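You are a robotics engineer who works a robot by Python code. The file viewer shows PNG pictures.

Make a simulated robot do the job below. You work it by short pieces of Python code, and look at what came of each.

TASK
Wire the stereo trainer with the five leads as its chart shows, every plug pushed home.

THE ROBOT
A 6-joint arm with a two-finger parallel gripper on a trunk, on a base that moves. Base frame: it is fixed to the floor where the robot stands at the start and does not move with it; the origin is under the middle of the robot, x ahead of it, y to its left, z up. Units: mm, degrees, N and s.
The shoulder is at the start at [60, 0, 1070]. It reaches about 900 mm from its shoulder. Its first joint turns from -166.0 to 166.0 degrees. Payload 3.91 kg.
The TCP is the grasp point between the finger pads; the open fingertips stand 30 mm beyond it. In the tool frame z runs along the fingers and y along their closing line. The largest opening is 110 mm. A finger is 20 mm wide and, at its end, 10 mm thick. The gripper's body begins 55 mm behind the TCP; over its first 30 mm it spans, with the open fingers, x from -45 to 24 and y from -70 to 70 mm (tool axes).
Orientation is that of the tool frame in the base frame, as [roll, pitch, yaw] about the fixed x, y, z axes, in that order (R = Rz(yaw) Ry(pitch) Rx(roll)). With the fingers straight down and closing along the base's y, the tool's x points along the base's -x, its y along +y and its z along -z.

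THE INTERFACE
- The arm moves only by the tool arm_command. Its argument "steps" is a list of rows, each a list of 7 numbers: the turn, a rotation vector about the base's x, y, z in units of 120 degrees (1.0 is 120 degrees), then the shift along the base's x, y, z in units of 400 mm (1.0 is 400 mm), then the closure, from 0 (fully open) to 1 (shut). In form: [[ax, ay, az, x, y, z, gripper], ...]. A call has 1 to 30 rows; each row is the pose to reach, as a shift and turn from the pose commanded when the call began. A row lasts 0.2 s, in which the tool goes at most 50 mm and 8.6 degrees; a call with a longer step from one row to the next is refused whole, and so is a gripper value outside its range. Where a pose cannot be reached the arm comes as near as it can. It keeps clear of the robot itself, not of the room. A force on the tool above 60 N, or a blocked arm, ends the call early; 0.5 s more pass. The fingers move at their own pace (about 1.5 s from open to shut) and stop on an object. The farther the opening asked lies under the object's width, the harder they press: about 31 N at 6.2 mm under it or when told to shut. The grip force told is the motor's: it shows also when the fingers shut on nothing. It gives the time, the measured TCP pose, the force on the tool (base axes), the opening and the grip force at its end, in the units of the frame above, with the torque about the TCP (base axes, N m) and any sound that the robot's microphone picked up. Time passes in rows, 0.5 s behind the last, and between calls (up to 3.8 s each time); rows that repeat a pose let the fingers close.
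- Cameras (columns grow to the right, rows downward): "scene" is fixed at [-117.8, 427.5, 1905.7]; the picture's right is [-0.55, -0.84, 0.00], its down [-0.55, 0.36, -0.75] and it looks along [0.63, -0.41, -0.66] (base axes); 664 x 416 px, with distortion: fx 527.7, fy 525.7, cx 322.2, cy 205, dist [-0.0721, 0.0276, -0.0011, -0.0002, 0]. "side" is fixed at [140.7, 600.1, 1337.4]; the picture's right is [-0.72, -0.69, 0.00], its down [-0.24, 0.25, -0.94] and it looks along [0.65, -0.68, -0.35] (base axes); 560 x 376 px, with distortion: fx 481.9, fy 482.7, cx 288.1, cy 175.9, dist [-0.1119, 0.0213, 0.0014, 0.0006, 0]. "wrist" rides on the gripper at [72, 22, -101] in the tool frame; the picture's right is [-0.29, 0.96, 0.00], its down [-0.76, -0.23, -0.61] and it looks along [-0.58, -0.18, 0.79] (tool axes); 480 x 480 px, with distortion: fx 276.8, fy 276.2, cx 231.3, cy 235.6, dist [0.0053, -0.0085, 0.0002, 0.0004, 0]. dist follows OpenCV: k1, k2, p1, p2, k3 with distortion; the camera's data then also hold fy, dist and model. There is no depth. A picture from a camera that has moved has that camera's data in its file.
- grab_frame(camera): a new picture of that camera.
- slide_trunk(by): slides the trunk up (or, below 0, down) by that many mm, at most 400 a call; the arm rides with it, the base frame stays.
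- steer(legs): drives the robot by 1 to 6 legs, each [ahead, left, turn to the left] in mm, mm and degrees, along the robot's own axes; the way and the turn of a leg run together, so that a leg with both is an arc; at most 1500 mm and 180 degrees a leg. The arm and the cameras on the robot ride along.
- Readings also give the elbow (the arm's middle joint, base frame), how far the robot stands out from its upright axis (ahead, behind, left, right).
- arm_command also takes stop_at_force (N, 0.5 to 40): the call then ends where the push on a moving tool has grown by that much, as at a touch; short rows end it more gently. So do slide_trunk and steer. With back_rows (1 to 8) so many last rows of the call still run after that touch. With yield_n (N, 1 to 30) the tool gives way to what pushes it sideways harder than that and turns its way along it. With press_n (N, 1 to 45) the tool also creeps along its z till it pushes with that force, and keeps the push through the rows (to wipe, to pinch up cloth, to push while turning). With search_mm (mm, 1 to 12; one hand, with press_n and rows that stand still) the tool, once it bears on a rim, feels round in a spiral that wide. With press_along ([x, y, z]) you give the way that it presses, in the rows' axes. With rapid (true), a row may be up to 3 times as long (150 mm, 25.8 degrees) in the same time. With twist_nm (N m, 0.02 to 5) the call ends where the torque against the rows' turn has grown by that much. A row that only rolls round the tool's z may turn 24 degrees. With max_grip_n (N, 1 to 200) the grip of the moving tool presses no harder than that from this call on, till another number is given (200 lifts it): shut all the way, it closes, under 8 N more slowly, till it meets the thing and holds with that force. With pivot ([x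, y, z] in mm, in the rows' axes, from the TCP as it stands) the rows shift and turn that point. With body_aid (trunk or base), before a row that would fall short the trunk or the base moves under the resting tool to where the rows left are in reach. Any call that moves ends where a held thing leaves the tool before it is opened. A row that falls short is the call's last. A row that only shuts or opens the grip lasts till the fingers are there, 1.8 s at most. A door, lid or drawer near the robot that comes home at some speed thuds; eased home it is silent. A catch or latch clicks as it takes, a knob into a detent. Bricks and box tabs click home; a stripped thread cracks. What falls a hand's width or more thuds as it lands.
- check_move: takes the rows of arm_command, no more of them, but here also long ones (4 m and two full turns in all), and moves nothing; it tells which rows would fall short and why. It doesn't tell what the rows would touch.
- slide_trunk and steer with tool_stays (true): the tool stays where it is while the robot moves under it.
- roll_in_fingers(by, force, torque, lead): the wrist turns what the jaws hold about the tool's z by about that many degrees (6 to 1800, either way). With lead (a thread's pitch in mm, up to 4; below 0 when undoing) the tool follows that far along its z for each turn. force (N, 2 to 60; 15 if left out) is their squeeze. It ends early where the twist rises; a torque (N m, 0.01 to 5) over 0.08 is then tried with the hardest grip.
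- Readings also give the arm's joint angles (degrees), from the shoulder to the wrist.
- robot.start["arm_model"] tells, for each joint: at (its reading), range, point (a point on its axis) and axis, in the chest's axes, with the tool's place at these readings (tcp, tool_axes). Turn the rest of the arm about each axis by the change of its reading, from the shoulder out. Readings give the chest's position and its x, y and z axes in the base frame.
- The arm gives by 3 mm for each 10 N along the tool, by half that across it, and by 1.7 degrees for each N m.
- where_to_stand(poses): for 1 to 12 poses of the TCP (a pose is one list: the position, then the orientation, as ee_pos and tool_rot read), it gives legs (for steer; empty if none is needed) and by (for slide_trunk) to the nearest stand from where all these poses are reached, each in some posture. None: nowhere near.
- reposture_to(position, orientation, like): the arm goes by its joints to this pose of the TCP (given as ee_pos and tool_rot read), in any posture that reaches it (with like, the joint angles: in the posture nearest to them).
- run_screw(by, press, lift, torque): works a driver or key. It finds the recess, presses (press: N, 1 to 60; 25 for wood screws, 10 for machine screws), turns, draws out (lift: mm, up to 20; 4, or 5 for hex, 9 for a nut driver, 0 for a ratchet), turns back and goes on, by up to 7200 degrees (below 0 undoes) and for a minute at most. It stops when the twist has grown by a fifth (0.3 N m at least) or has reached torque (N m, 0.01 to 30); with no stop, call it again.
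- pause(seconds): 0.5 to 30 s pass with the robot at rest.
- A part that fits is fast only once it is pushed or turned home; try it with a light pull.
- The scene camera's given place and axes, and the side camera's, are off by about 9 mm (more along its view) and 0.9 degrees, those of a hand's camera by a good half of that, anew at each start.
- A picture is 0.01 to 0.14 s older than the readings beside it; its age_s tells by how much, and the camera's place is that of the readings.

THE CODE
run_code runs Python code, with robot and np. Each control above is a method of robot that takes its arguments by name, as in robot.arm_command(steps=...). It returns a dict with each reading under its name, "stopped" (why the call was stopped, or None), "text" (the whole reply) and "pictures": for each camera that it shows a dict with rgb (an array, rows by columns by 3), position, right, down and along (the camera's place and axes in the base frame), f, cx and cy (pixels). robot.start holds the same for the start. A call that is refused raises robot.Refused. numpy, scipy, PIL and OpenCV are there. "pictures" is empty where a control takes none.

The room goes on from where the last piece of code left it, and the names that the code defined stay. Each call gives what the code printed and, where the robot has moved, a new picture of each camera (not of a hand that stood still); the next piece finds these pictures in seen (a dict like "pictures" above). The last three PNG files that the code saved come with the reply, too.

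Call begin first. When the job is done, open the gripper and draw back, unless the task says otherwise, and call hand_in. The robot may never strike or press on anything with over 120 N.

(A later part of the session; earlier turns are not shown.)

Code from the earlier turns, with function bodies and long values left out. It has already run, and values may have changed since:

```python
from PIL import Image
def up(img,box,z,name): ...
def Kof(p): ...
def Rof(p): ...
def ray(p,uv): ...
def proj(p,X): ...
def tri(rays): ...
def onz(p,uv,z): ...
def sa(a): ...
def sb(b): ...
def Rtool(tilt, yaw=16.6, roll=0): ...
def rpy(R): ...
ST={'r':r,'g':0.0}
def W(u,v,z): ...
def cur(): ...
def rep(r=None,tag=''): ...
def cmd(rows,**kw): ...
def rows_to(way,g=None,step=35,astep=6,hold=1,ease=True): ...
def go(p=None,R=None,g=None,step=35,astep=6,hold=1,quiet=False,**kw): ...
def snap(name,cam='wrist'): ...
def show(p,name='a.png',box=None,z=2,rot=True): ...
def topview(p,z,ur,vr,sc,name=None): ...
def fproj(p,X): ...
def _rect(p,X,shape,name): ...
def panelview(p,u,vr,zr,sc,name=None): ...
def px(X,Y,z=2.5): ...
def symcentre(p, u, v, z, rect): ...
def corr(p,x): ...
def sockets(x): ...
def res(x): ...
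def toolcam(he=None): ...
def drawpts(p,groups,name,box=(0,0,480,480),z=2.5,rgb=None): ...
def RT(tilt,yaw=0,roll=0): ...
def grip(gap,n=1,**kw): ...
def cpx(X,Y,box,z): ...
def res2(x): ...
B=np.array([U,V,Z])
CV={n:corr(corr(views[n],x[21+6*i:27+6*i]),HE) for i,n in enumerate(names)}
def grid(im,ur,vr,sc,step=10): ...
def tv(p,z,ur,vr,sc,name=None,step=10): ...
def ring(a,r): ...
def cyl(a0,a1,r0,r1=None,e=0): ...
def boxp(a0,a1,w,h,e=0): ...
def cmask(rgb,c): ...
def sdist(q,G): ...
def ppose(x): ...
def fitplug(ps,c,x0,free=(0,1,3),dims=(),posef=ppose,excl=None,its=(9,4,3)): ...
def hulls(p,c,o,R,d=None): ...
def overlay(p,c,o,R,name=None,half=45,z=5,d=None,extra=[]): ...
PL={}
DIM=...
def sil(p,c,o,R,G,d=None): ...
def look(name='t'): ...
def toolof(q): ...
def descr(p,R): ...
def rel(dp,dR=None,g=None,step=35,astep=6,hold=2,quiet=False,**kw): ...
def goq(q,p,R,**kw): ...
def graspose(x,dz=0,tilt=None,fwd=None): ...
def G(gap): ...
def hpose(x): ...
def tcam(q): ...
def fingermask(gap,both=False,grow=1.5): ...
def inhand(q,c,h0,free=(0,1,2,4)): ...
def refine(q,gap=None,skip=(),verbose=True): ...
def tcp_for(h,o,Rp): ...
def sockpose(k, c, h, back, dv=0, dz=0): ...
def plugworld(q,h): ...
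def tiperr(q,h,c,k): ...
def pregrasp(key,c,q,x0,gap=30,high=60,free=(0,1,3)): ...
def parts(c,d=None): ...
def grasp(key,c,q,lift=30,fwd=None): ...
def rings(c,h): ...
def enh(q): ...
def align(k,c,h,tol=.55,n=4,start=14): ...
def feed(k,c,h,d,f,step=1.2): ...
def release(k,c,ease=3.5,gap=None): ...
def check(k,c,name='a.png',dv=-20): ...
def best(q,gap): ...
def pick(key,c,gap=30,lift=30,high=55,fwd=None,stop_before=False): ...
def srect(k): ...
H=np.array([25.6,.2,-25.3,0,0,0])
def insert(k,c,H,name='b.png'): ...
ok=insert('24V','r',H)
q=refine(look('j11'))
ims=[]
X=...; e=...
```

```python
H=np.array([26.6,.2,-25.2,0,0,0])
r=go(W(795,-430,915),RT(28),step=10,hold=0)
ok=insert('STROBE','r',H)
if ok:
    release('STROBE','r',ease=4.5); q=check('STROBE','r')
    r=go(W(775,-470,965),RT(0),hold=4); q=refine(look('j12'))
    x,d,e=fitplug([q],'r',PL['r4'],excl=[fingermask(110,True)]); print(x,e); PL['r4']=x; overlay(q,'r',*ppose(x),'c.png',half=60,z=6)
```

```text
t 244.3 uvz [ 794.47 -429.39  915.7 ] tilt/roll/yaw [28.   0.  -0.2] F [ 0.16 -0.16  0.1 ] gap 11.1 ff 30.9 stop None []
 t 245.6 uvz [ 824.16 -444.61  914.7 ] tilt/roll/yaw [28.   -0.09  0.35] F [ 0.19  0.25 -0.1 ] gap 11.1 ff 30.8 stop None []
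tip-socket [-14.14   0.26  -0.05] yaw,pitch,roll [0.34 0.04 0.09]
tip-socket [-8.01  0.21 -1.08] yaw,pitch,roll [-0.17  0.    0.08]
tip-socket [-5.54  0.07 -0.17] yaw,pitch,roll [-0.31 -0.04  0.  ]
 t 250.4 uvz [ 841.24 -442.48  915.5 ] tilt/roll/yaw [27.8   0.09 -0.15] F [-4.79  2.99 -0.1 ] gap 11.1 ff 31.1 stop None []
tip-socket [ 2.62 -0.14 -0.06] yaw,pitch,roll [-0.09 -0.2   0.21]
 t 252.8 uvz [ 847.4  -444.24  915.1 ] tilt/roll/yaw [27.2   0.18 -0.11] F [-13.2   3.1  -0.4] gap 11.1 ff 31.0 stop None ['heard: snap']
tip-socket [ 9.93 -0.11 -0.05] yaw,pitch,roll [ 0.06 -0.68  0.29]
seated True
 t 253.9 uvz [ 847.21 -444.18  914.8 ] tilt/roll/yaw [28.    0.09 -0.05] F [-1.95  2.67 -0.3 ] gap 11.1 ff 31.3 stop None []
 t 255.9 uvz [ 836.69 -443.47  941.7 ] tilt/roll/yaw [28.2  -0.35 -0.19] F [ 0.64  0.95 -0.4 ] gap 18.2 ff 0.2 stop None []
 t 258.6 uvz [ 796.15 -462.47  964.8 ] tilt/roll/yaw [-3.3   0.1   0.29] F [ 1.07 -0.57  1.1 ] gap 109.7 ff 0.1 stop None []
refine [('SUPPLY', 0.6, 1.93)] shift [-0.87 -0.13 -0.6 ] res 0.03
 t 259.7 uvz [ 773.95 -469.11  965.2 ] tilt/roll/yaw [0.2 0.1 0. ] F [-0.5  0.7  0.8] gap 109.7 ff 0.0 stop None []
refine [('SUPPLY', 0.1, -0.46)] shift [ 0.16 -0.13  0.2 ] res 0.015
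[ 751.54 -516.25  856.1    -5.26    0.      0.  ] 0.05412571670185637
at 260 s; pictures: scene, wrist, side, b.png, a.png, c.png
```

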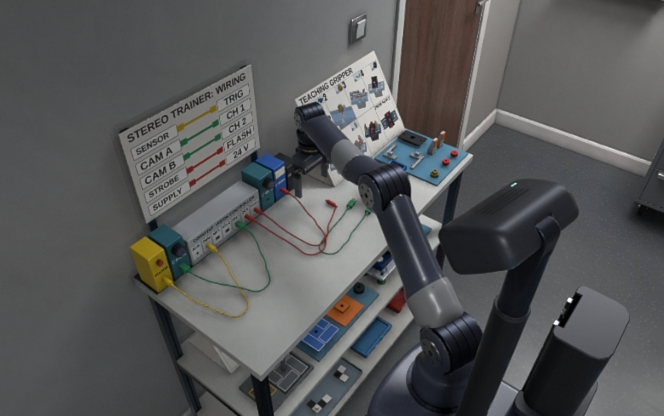

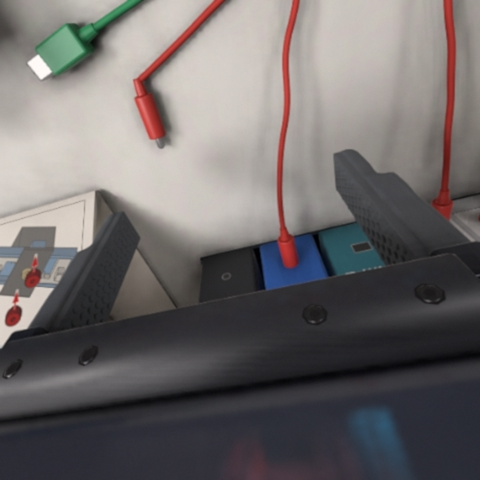

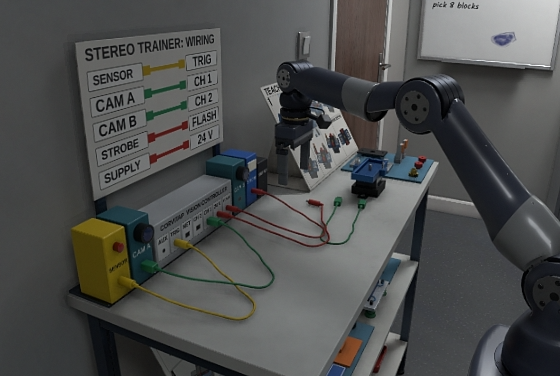

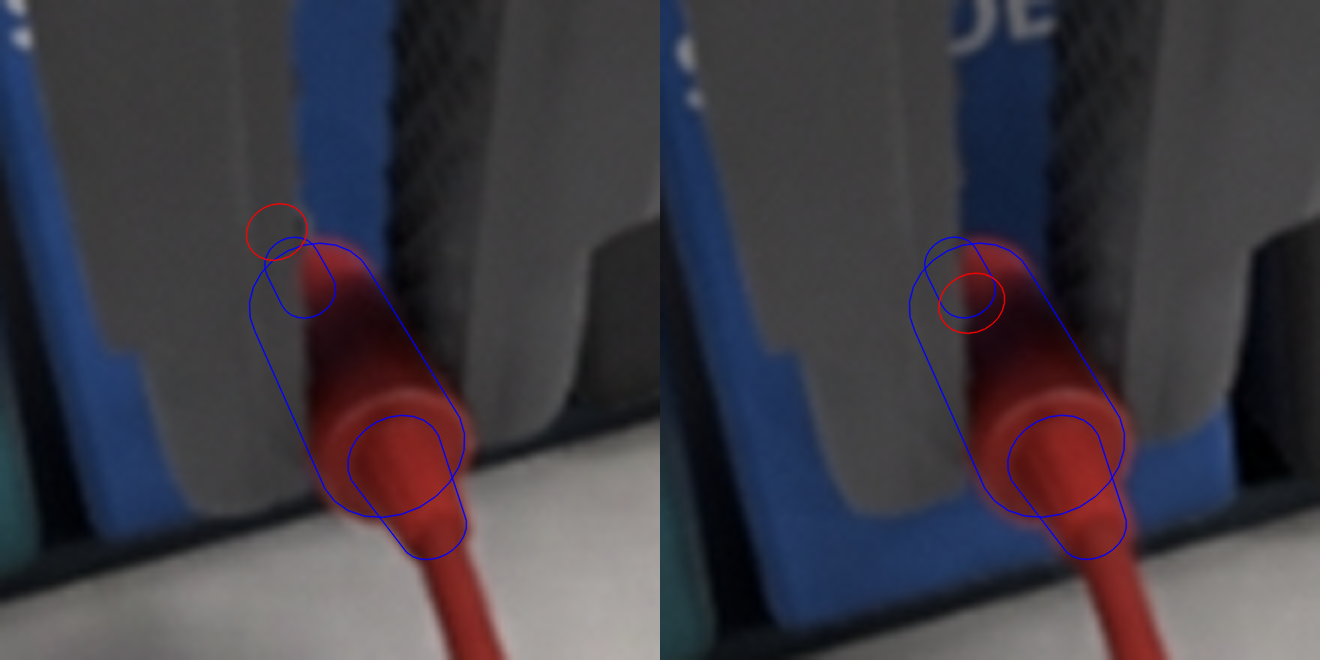

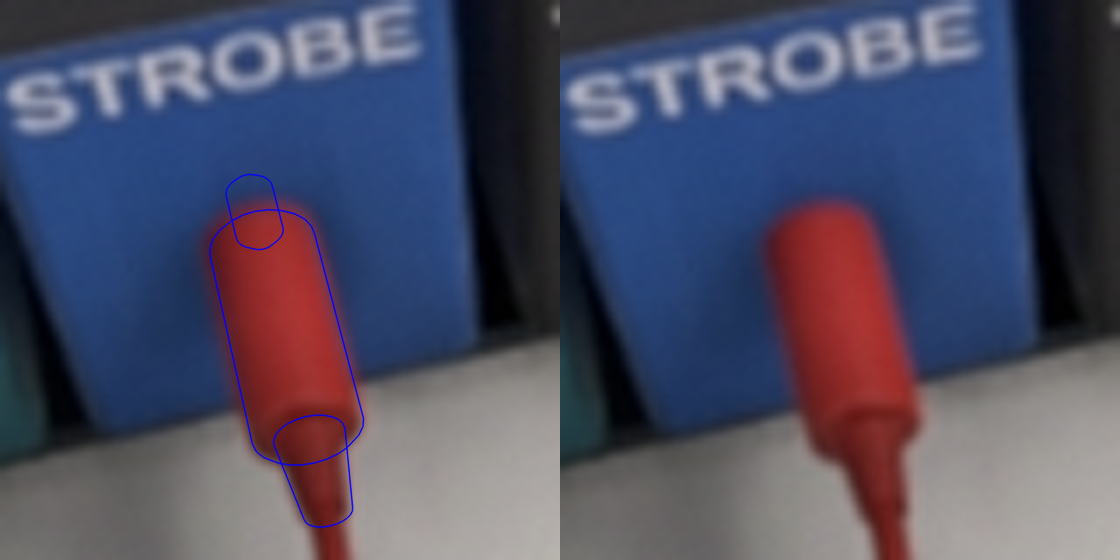

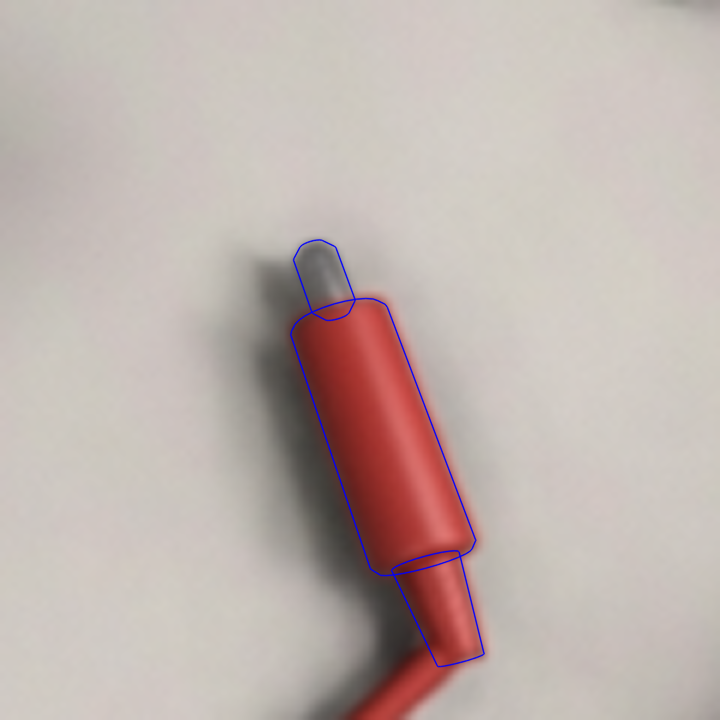

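```python
PL['r4'][:2]=[751.7,-516.8]
h=pick('r4','r',gap=26,lift=33)
```

```text
no sockets
near [ 751.27 -516.27  856.1    -5.42    0.      0.  ] 0.119 top [ 751.7  -516.8   856.1    -5.26    0.      0.  ]
no sockets
 t 265.8 uvz [ 724.44 -514.32  881.7 ] tilt/roll/yaw [27.8  0.  -5.5] F [ 0.41 -0.03  1.2 ] gap 26.2 ff 0.0 stop None []
 t 266.8 uvz [ 724.28 -514.79  881.7 ] tilt/roll/yaw [27.8  0.  -5.5] F [-0.32 -1.58  2.2 ] gap 11.3 ff 30.8 stop None []
no sockets
expected in hand [ 27.94   1.18 -24.99] [ 0.27  0.07 -0.02]
 t 268.4 uvz [ 723.88 -513.81  913.4 ] tilt/roll/yaw [27.7 -0.  -5.5] F [-0.35  0.22 -0.1 ] gap 11.3 ff 31.1 stop None []
inhand [ 27.94   0.   -24.68   0.     0.07   0.  ] 0.164
at 268 s; pictures: scene, wrist, side, a.png, b.png
```

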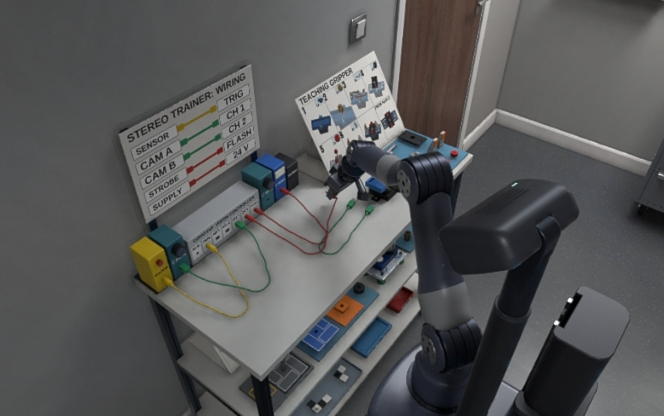

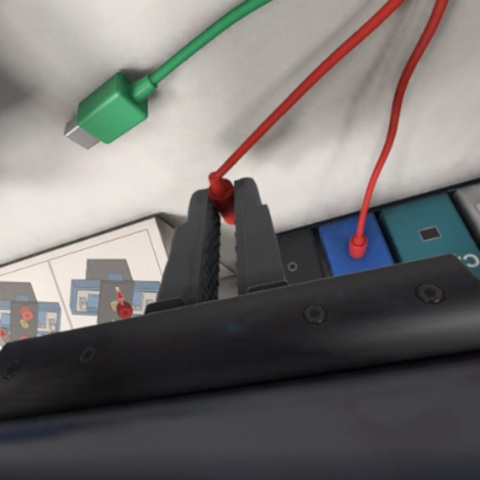

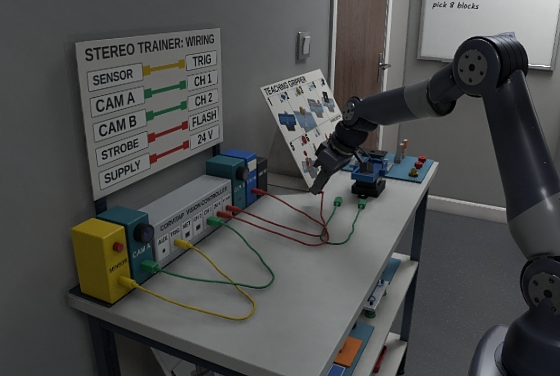

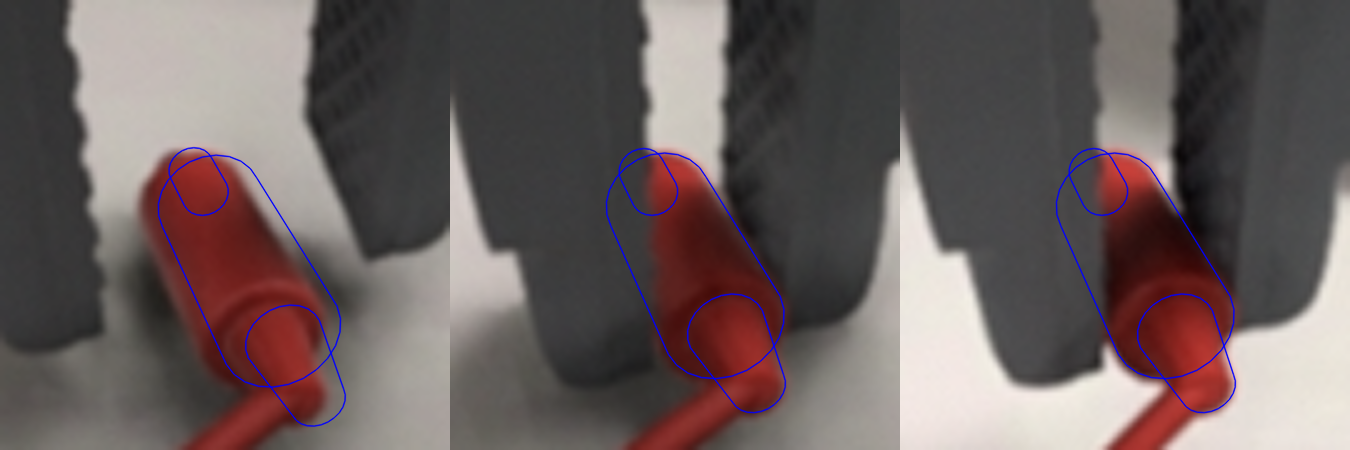

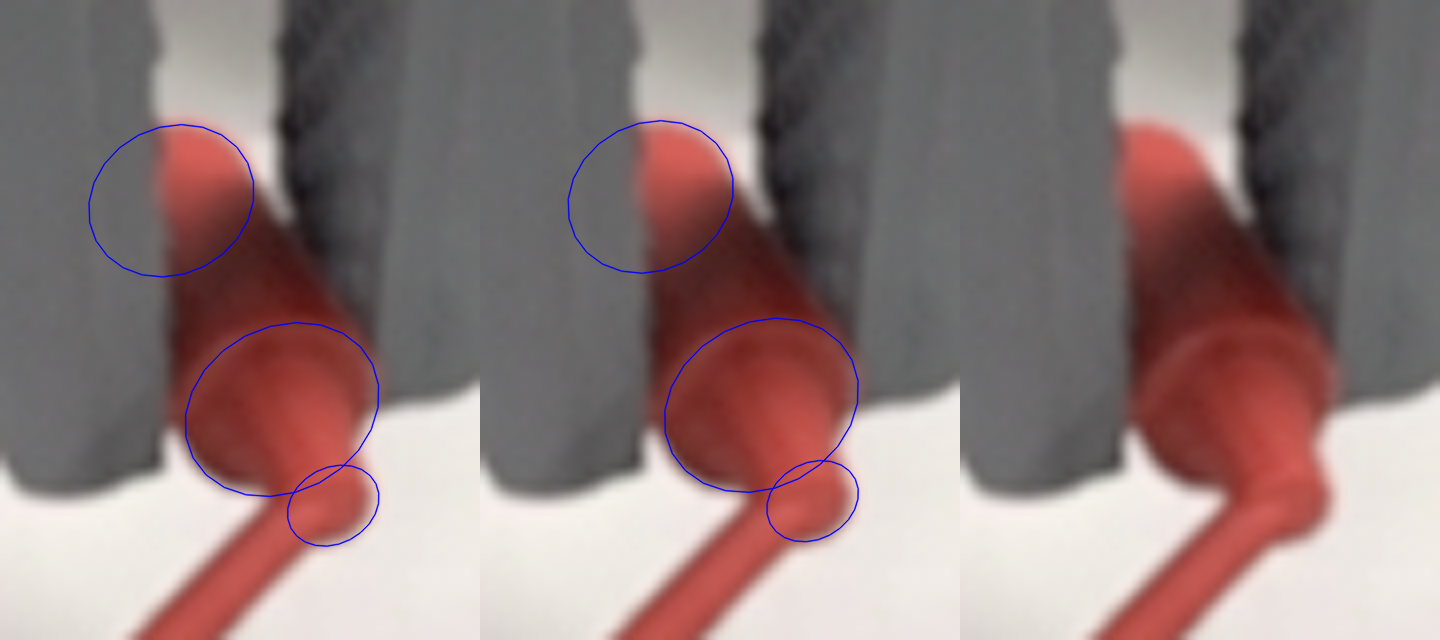

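```python
H=np.array([28.4,.2,-25.0,0,0,0])
r=go(W(745,-497,916),RT(28),step=10,hold=0)
r=go(W(818,-501,915),RT(28),step=5,hold=0,stop_at_force=4)
ok=False
if not r['stopped']:
    ok=insert('SUPPLY','r',H)
if ok:
    release('SUPPLY','r',ease=4.5)
    r=go(W(800,-480,955),RT(20),hold=0)
    q=check('SUPPLY','r',dv=30)
```

```text
t 269.5 uvz [ 745.96 -497.22  917.  ] tilt/roll/yaw [27.9   0.27  0.24] F [ 0.19 -0.06 -0.7 ] gap 11.3 ff 31.3 stop None []
 t 272.9 uvz [ 816.88 -501.06  915.  ] tilt/roll/yaw [27.9  -0.09 -0.25] F [ 0.47 -1.11 -0.3 ] gap 11.3 ff 31.1 stop None []
 t 274.0 uvz [ 822.82 -500.64  914.2 ] tilt/roll/yaw [27.9  -0.09  0.25] F [ 0.16 -0.48  0.2 ] gap 11.3 ff 31.2 stop None []
tip-socket [-14.55  -0.86  -0.14] yaw,pitch,roll [ 0.27 -0.06 -0.11]
tip-socket [-8.23  0.35 -0.72] yaw,pitch,roll [-0.32  0.3   0.28]
tip-socket [-6.18 -0.61  0.34] yaw,pitch,roll [-0.27  0.21  0.26]
tip-socket [-4.25  0.01  0.33] yaw,pitch,roll [-0.32  0.25  0.18]
 t 279.4 uvz [ 840.31 -501.7   914.5 ] tilt/roll/yaw [28.2   0.26 -0.36] F [-4.5  -1.12  1.2 ] gap 11.3 ff 30.3 stop None []
tip-socket [ 2.58 -0.22 -0.  ] yaw,pitch,roll [-0.33  0.24  0.2 ]
 t 281.7 uvz [ 845.97 -501.19  914.6 ] tilt/roll/yaw [27.5  -0.09 -0.15] F [-16.12   1.02   1.2 ] gap 11.3 ff 31.0 stop None ['heard: snap']
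no sockets
tip-socket [ 9.12 -1.14 -0.51] yaw,pitch,roll [-0.11 -0.51 -0.04]
seated True
 t 282.8 uvz [ 845.91 -501.06  914.4 ] tilt/roll/yaw [27.9  -0.18 -0.19] F [-5.86 -2.03 -0.3 ] gap 11.3 ff 31.3 stop None []
 t 285.6 uvz [ 835.85 -501.46  940.3 ] tilt/roll/yaw [28.    0.09 -0.25] F [-0.48 -0.79 -1.  ] gap 18.5 ff 0.1 stop None []
 t 286.5 uvz [ 799.11 -479.31  955.  ] tilt/roll/yaw [20.3   0.09  0.23] F [-0.29 -0.54  0.7 ] gap 18.5 ff 0.0 stop None []
 t 288.7 uvz [ 795.8  -470.06  964.1 ] tilt/roll/yaw [-3.1  0.   0.1] F [ 0.5  -0.38  0.5 ] gap 110.1 ff 0.0 stop None []
no sockets
at 289 s; pictures: scene, wrist, side, b.png, a.png
```

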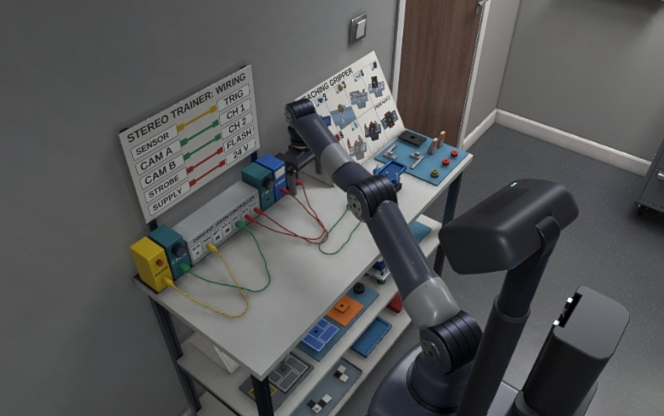

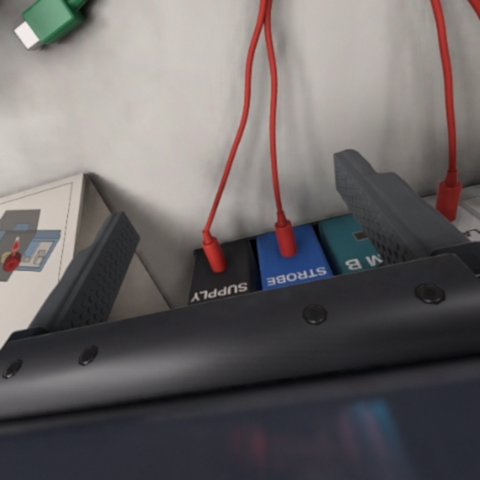

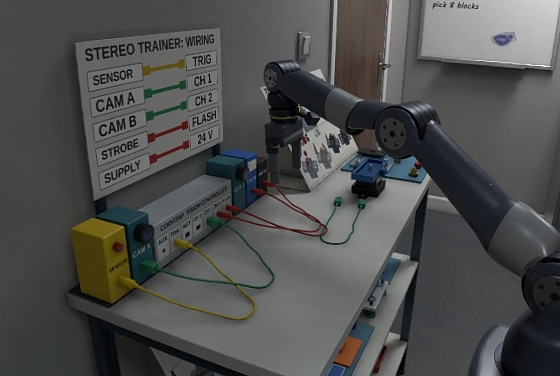

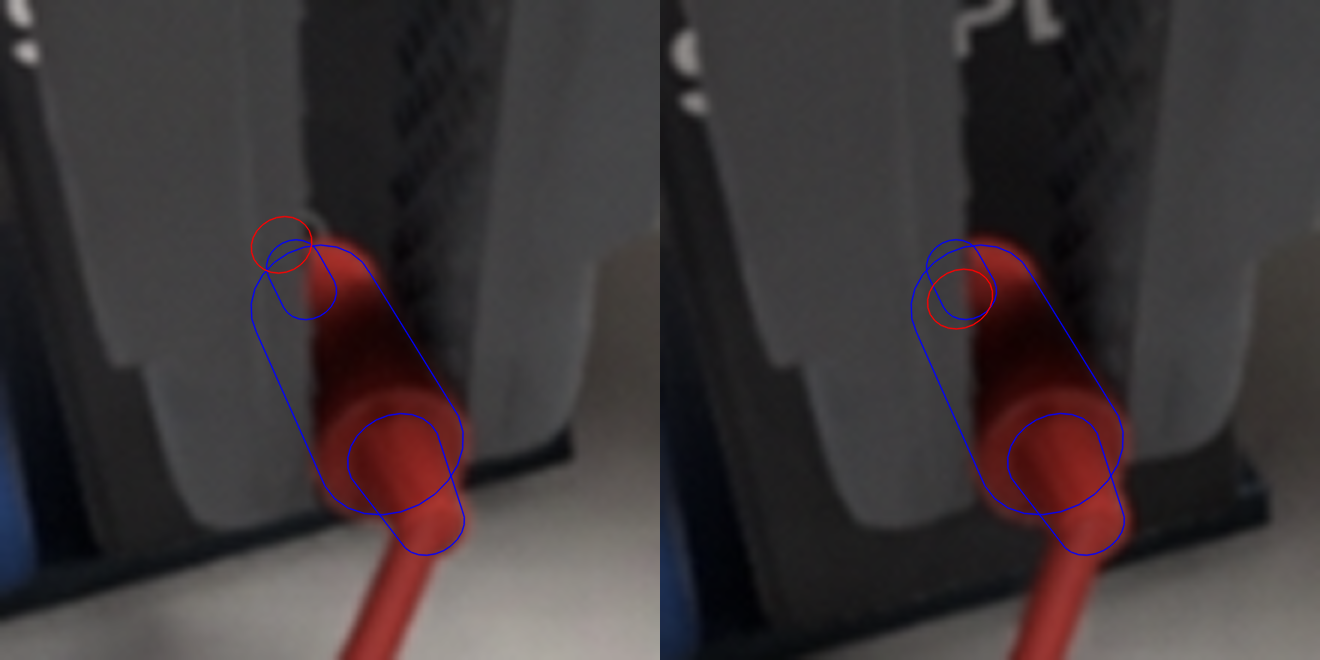

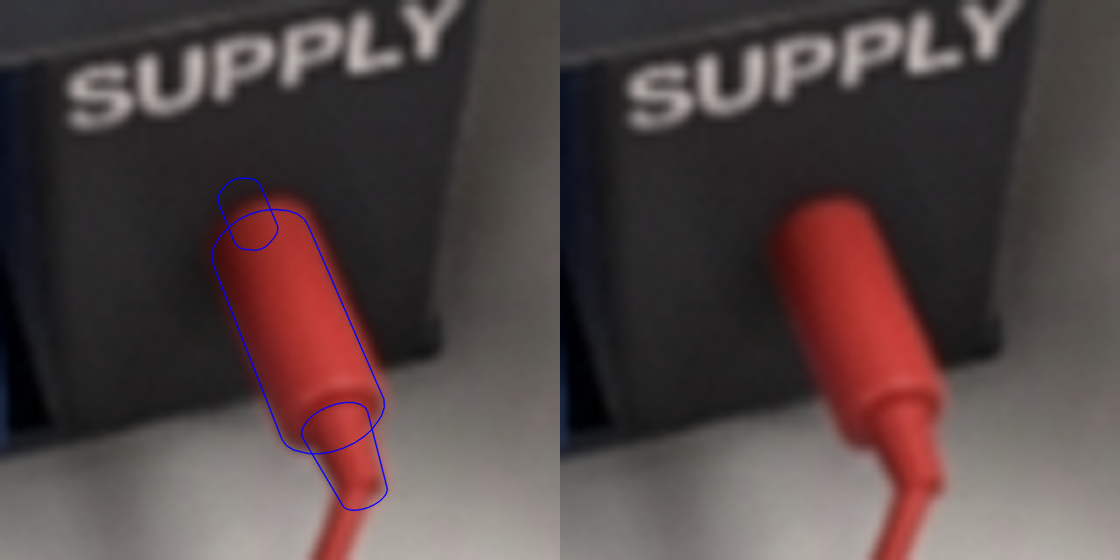

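```python
r=go(W(720,-450,1000),RT(-3),hold=0,quiet=True)
r=go(W(670,-450,1010),RT(-10),hold=4); q=look('j13')
tv(q,854,(520,800),(-630,-280),3.8,'a.png',20)
r=go(W(690,-530,985),RT(-10),hold=4); q=look('j14')
PL['g3']=np.array([690,-562,856.6,-80,0,0]);PL['g4']=np.array([629,-576,856.6,-84,0,0])
ims=[]
for k in('g3','g4'):
    x,d,e=fitplug([q],'g',PL[k],excl=[fingermask(110,True)]); print(k,x,e); PL[k]=x; ims.append(overlay(q,'g',*ppose(x),half=45,z=7))
    x,d,e=fitplug([CV['j10']],'g',PL[k],excl=[fingermask(110,True)]); print(k,x,e)
Image.fromarray(np.hstack(ims)).save('b.png')
```

```text
t 291.1 uvz [ 671.04 -451.27 1011.9 ] tilt/roll/yaw [-9.9   0.1   0.18] F [ 0.95  0.31 -0.3 ] gap 110.1 ff 0.0 stop None []
 t 292.6 uvz [ 689.87 -530.07  986.3 ] tilt/roll/yaw [-10.5   0.   -0.4] F [-0.51 -0.88 -0.3 ] gap 110.1 ff 0.0 stop None []
g3 [ 688.76 -559.03  856.6   -79.58    0.      0.  ] 0.10982293227666864
g3 [ 689.05 -559.83  856.6   -79.01    0.      0.  ] 0.11602030748924975
g4 [ 628.84 -571.48  856.6   -83.14    0.      0.  ] 0.13727699705924884
g4 [ 629.   -572.5   856.6   -83.03    0.      0.  ] 0.125230145698468
at 293 s; pictures: scene, wrist, side, a.png, b.png
```

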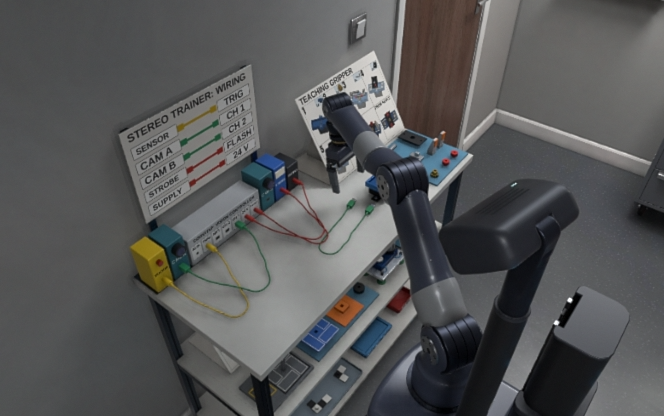

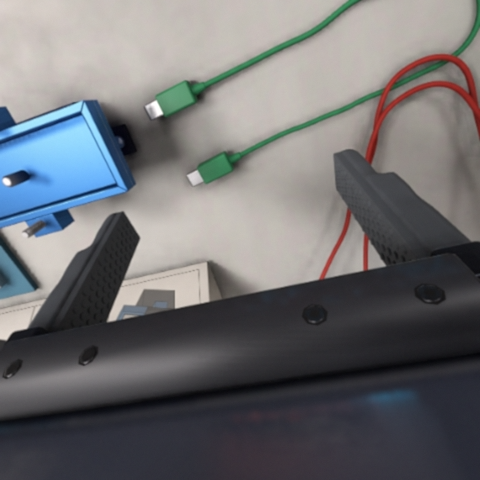

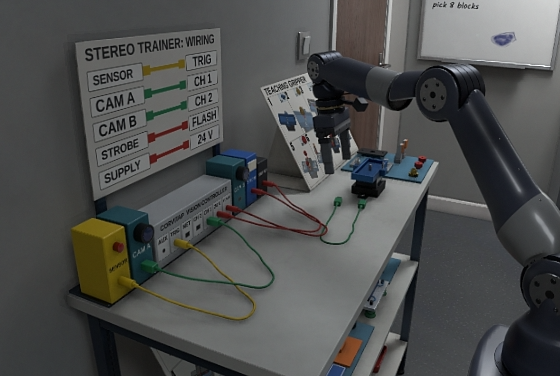

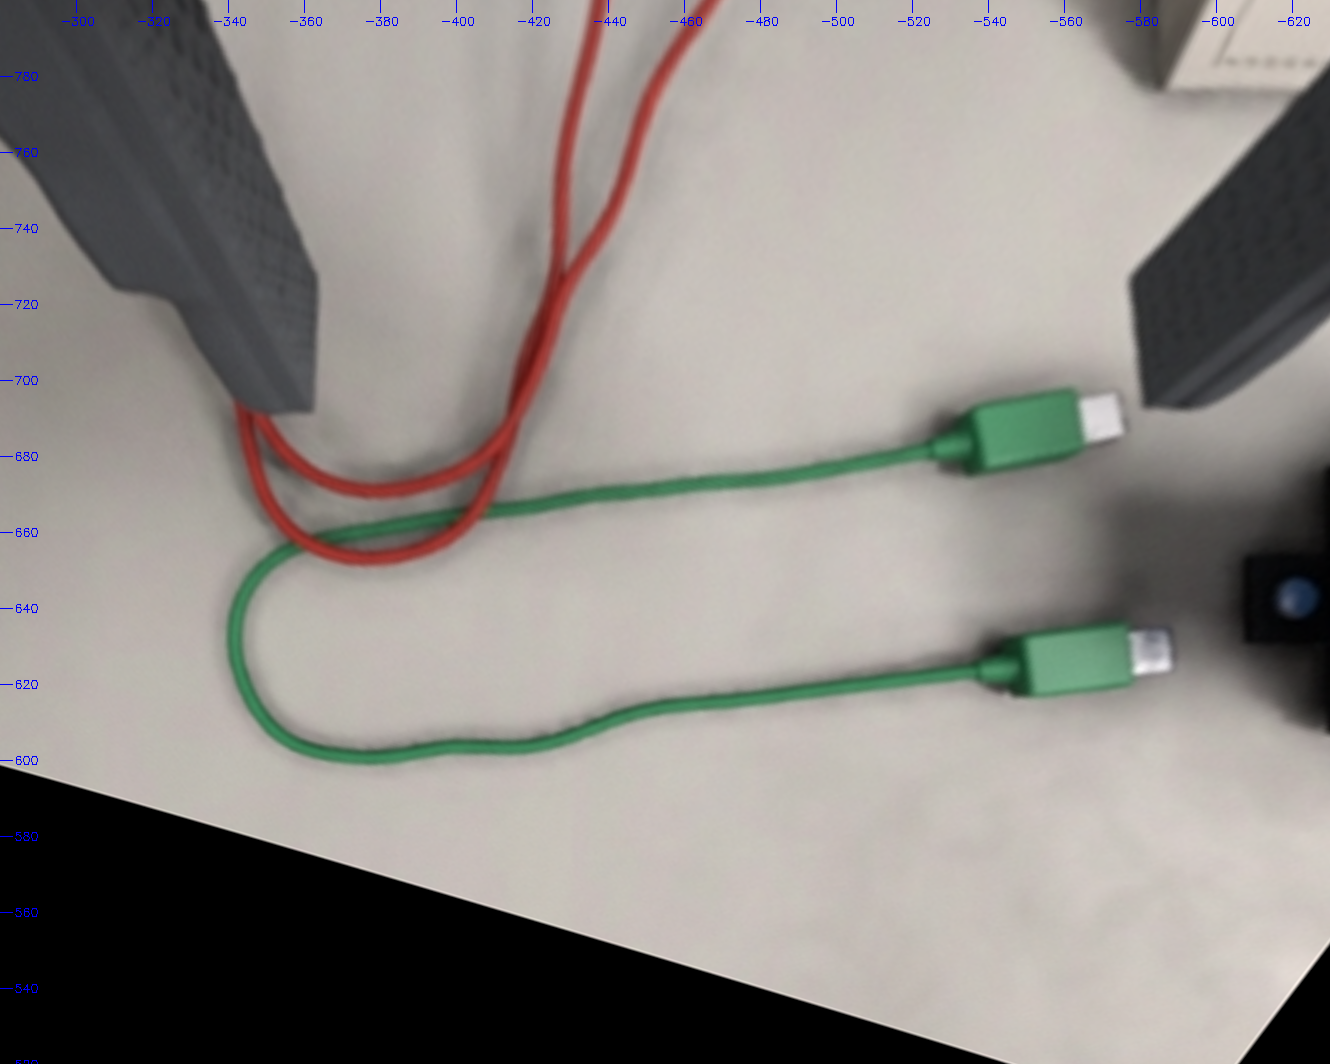

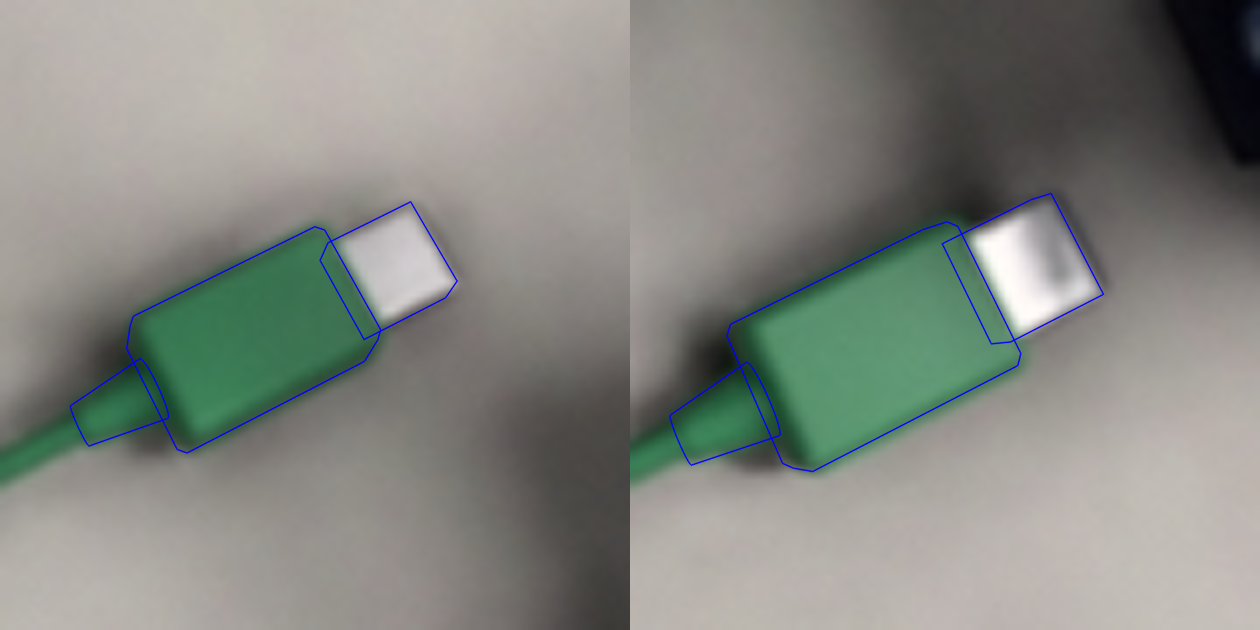

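```python
PL['g3']=np.array([688.9,-559.4,856.6,-79.3,0,0])
p,R=graspose(PL['g3'],90)
rows=rows_to([(p,R),graspose(PL['g3'],0)],g=G(32),step=40,astep=8,hold=0)
print(len(rows),robot.check_move(steps=[[float(a) for a in r_] for r_ in rows])['text'])
r=go(p,R,g=G(32)); print(r['joint angles'])
h=pick('g3','g',gap=32,lift=25)
```

```text
14 every row is in reach
 t 296.0 uvz [ 684.62 -530.93  971.6 ] tilt/roll/yaw [ 28.2   -0.18 -78.99] F [-0.06  0.44  0.6 ] gap 32.1 ff 0.0 stop None []
[20.7, 34.8, 0.0, 66.6, -25.9, 64.6, 64.6]
no sockets
near [ 690.75 -558.62  856.6   -80.83    0.      0.  ] 0.125 top [ 688.9 -559.4  856.6  -79.3    0.     0. ]
no sockets
 t 300.8 uvz [ 684.58 -532.29  881.  ] tilt/roll/yaw [ 28.     0.09 -79.55] F [-1.04  0.04 -0.3 ] gap 32.1 ff 0.1 stop None []
 t 301.8 uvz [ 684.74 -532.13  880.6 ] tilt/roll/yaw [ 28.     0.09 -79.45] F [0.13 0.38 0.1 ] gap 15.8 ff 30.8 stop None []
no sockets
expected in hand [ 27.13  -1.1  -24.77] [ 0.05  0.1  -0.17]
 t 303.1 uvz [ 685.34 -531.91  907.1 ] tilt/roll/yaw [ 28.     0.09 -79.45] F [-1.11 -0.15  0.2 ] gap 15.8 ff 31.4 stop None []
inhand [ 27.13   0.   -24.08   0.     0.1    0.  ] 0.251
at 303 s; pictures: scene, wrist, side, a.png, b.png
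```

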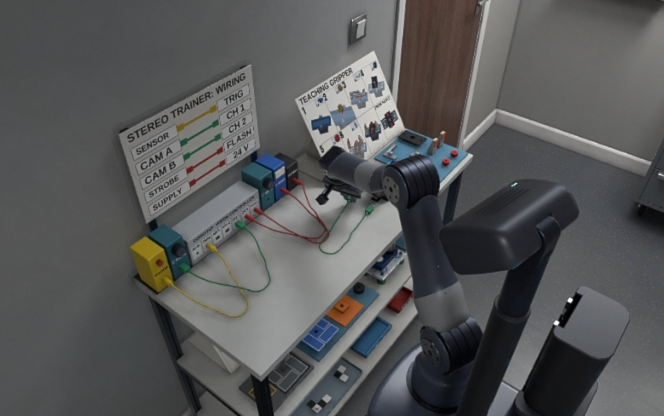

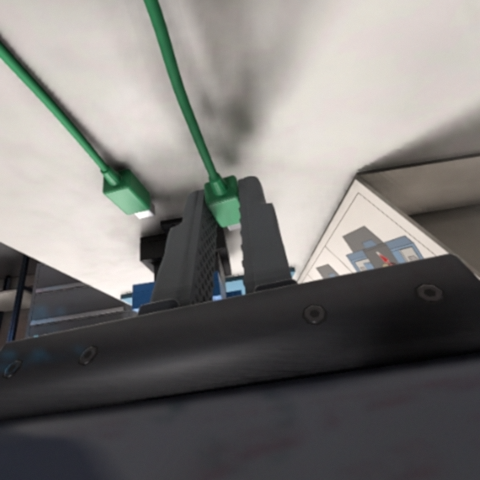

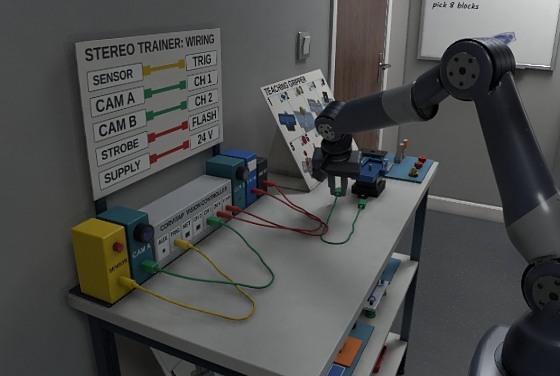

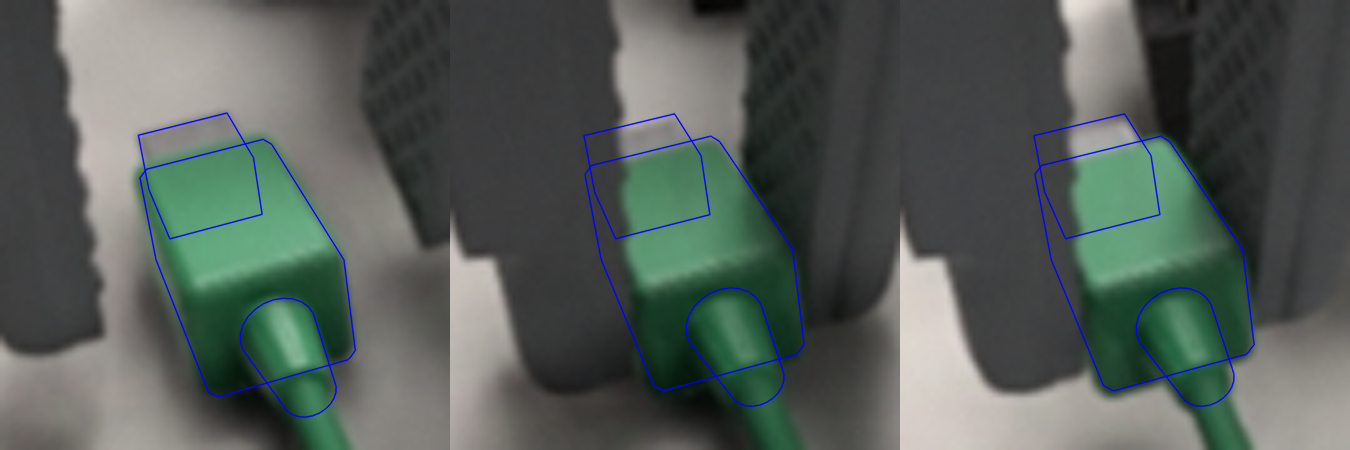

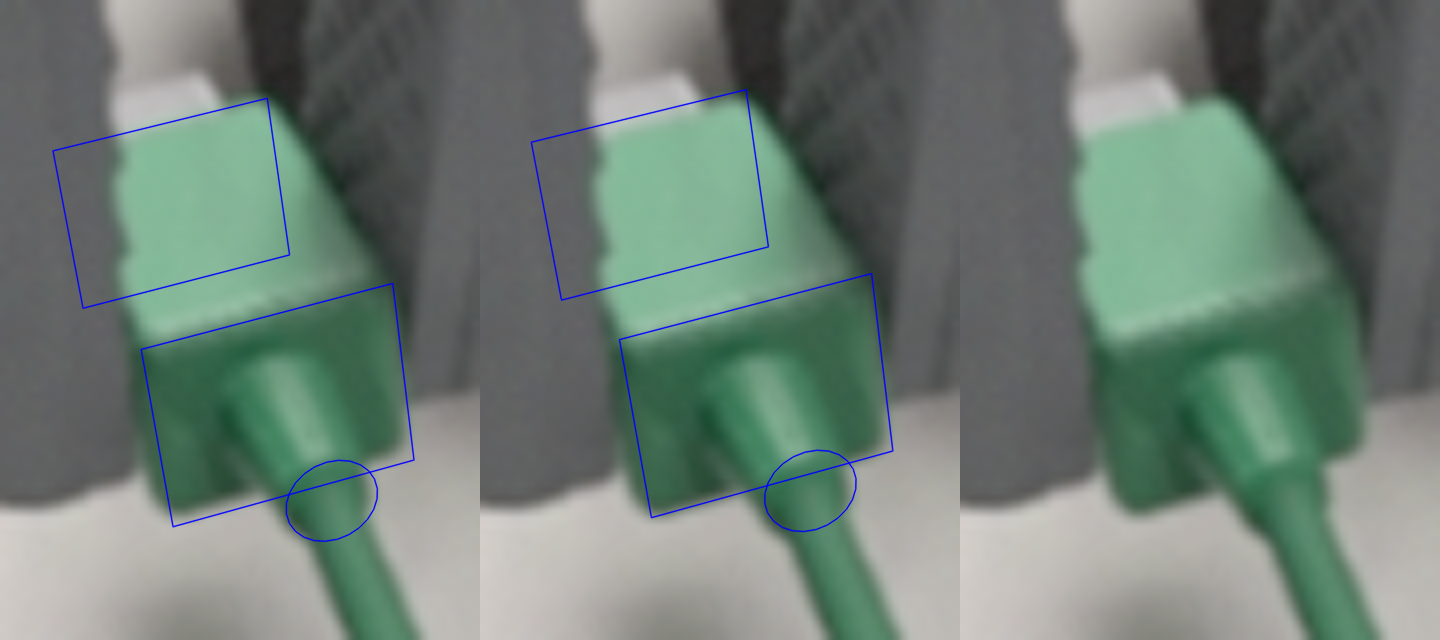

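```python
H=np.array([28.1,.3,-24.9,0,0,0])
r=go(W(640,-520,945),RT(28,-72),step=8,hold=0)
r=go(W(590,-495,985),RT(28,-60),step=8,hold=3)
show(snap('sd','side'),'a.png',(190,150,400,300),6,False)
show(snap('sc','scene'),'b.png',(220,160,400,300),7,False)
```

```text
t 305.2 uvz [ 639.47 -520.82  944.4 ] tilt/roll/yaw [ 28.3    0.09 -72.05] F [-0.16  0.48 -0.5 ] gap 15.8 ff 31.2 stop None []
 t 307.7 uvz [ 591.4  -495.68  986.5 ] tilt/roll/yaw [ 28.1   -0.18 -59.99] F [-0.95 -0.63 -0.1 ] gap 15.8 ff 30.9 stop None []
at 308 s; pictures: scene, wrist, side, a.png, b.png
```

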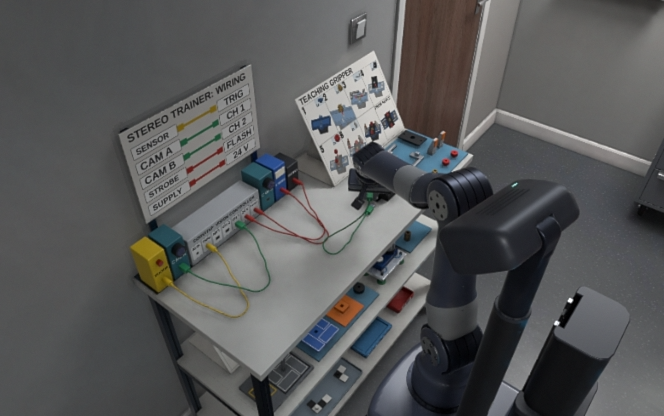

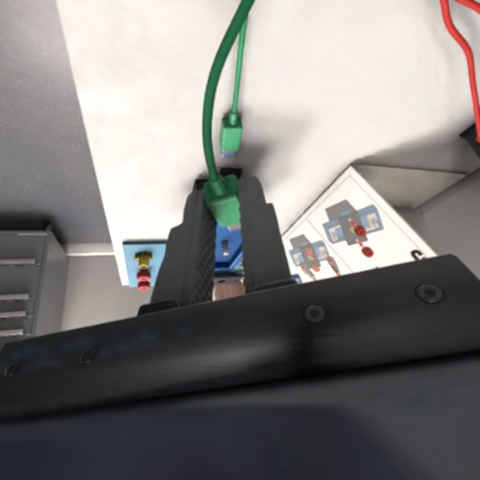

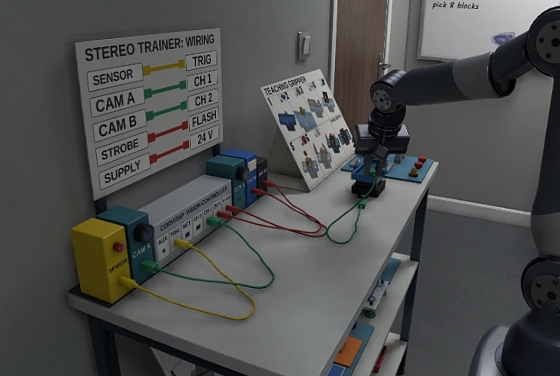

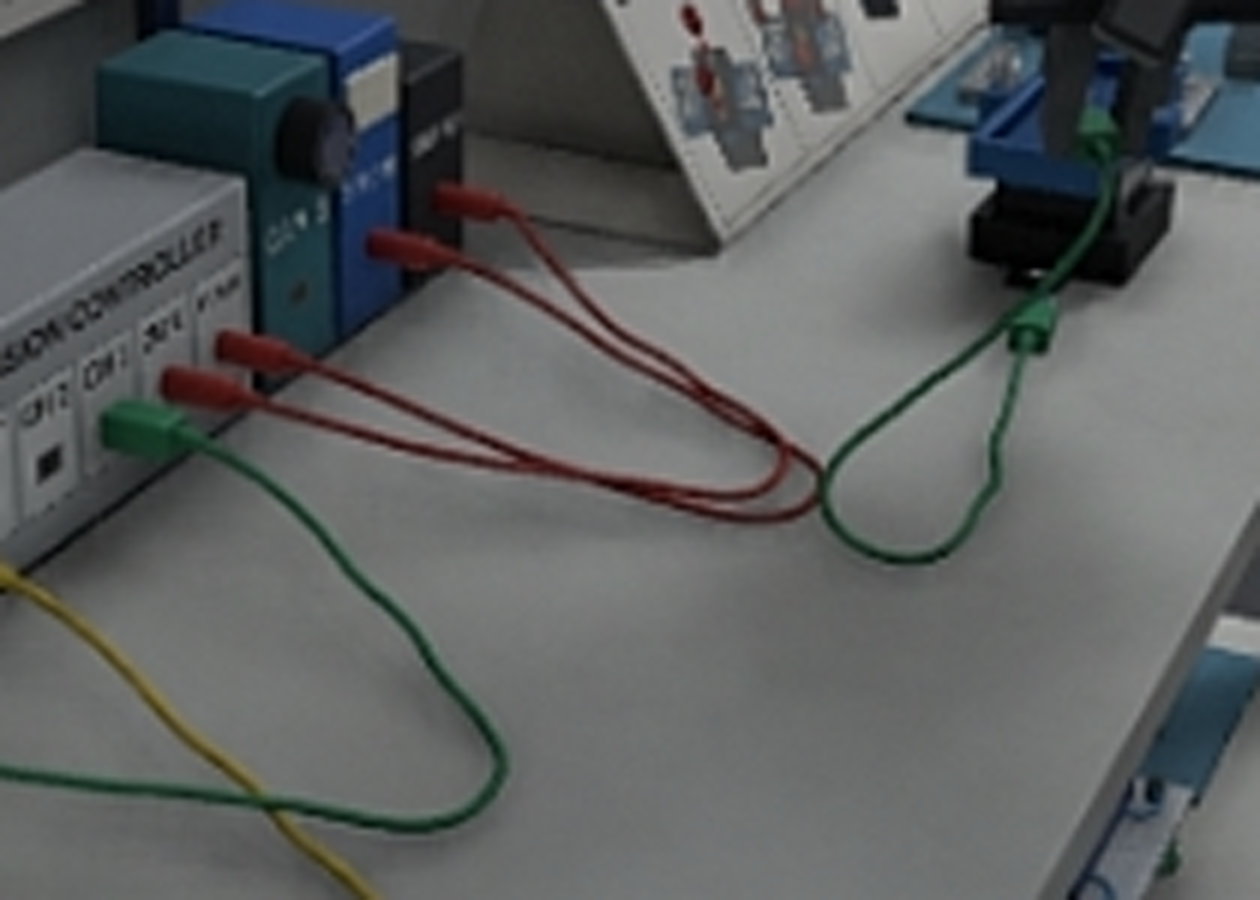

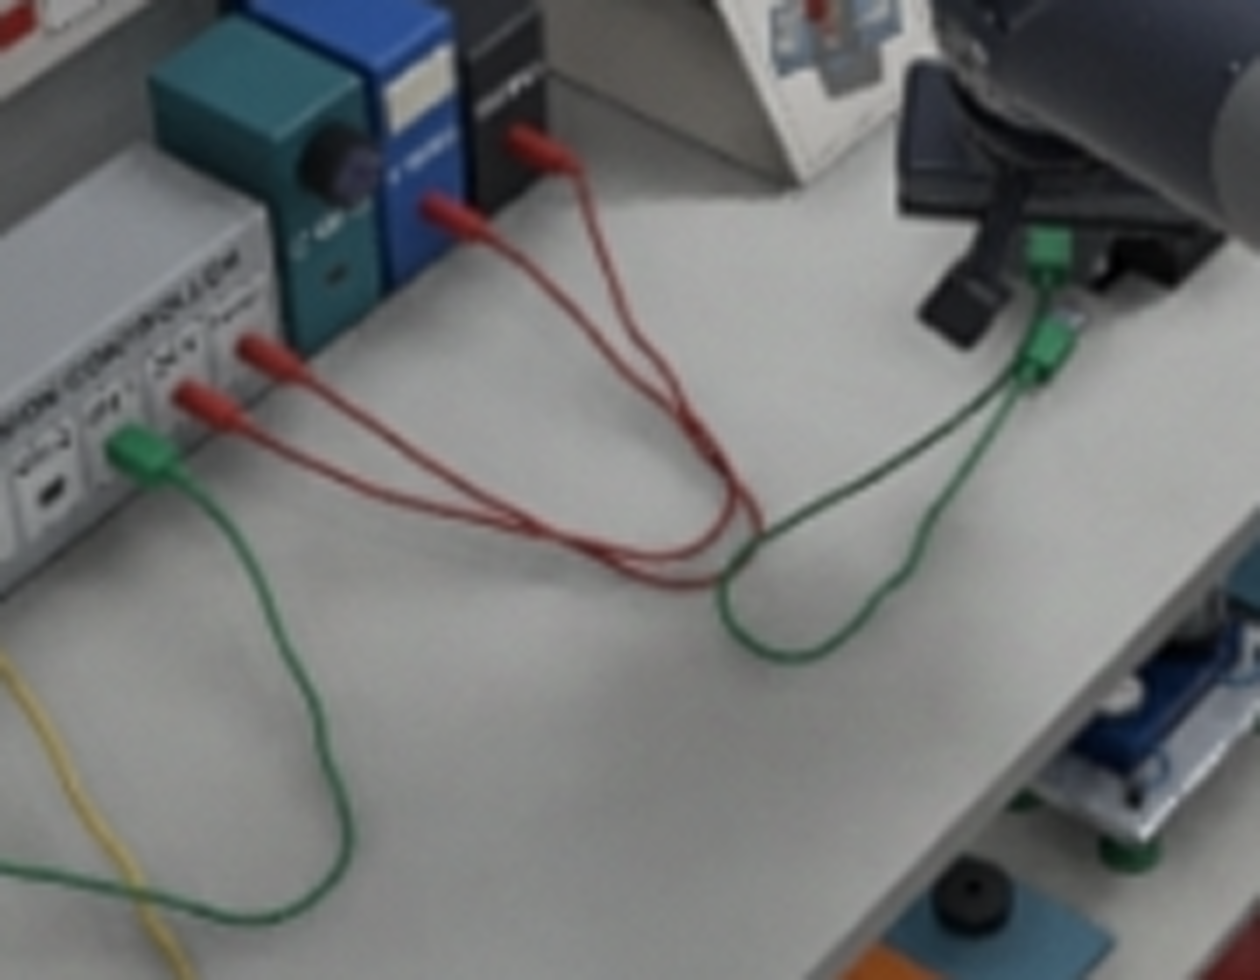

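```python
r=go(W(610,-480,1015),RT(28,-55),step=8,hold=0)
r=go(W(700,-430,1010),RT(28,-35),step=8,hold=0)
r=go(W(750,-330,990),RT(28,-12),step=8,hold=2)
show(snap('sd','side'),'a.png',(190,150,400,300),6,False)
show(snap('sc','scene'),'b.png',(220,160,400,300),7,False)
```

```text
t 309.3 uvz [ 607.44 -479.78 1015.6 ] tilt/roll/yaw [ 27.9    0.09 -54.85] F [-1.1   0.48  0.3 ] gap 15.8 ff 30.8 stop None []
 t 312.7 uvz [ 700.93 -429.08 1010.  ] tilt/roll/yaw [ 27.7    0.09 -35.15] F [0.29 1.17 0.  ] gap 15.8 ff 30.9 stop None []
 t 316.2 uvz [ 750.31 -330.93  991.2 ] tilt/roll/yaw [ 28.    -0.09 -12.05] F [-0.32 -0.31 -0.6 ] gap 15.8 ff 31.5 stop None []
at 316 s; pictures: scene, wrist, side, a.png, b.png
```

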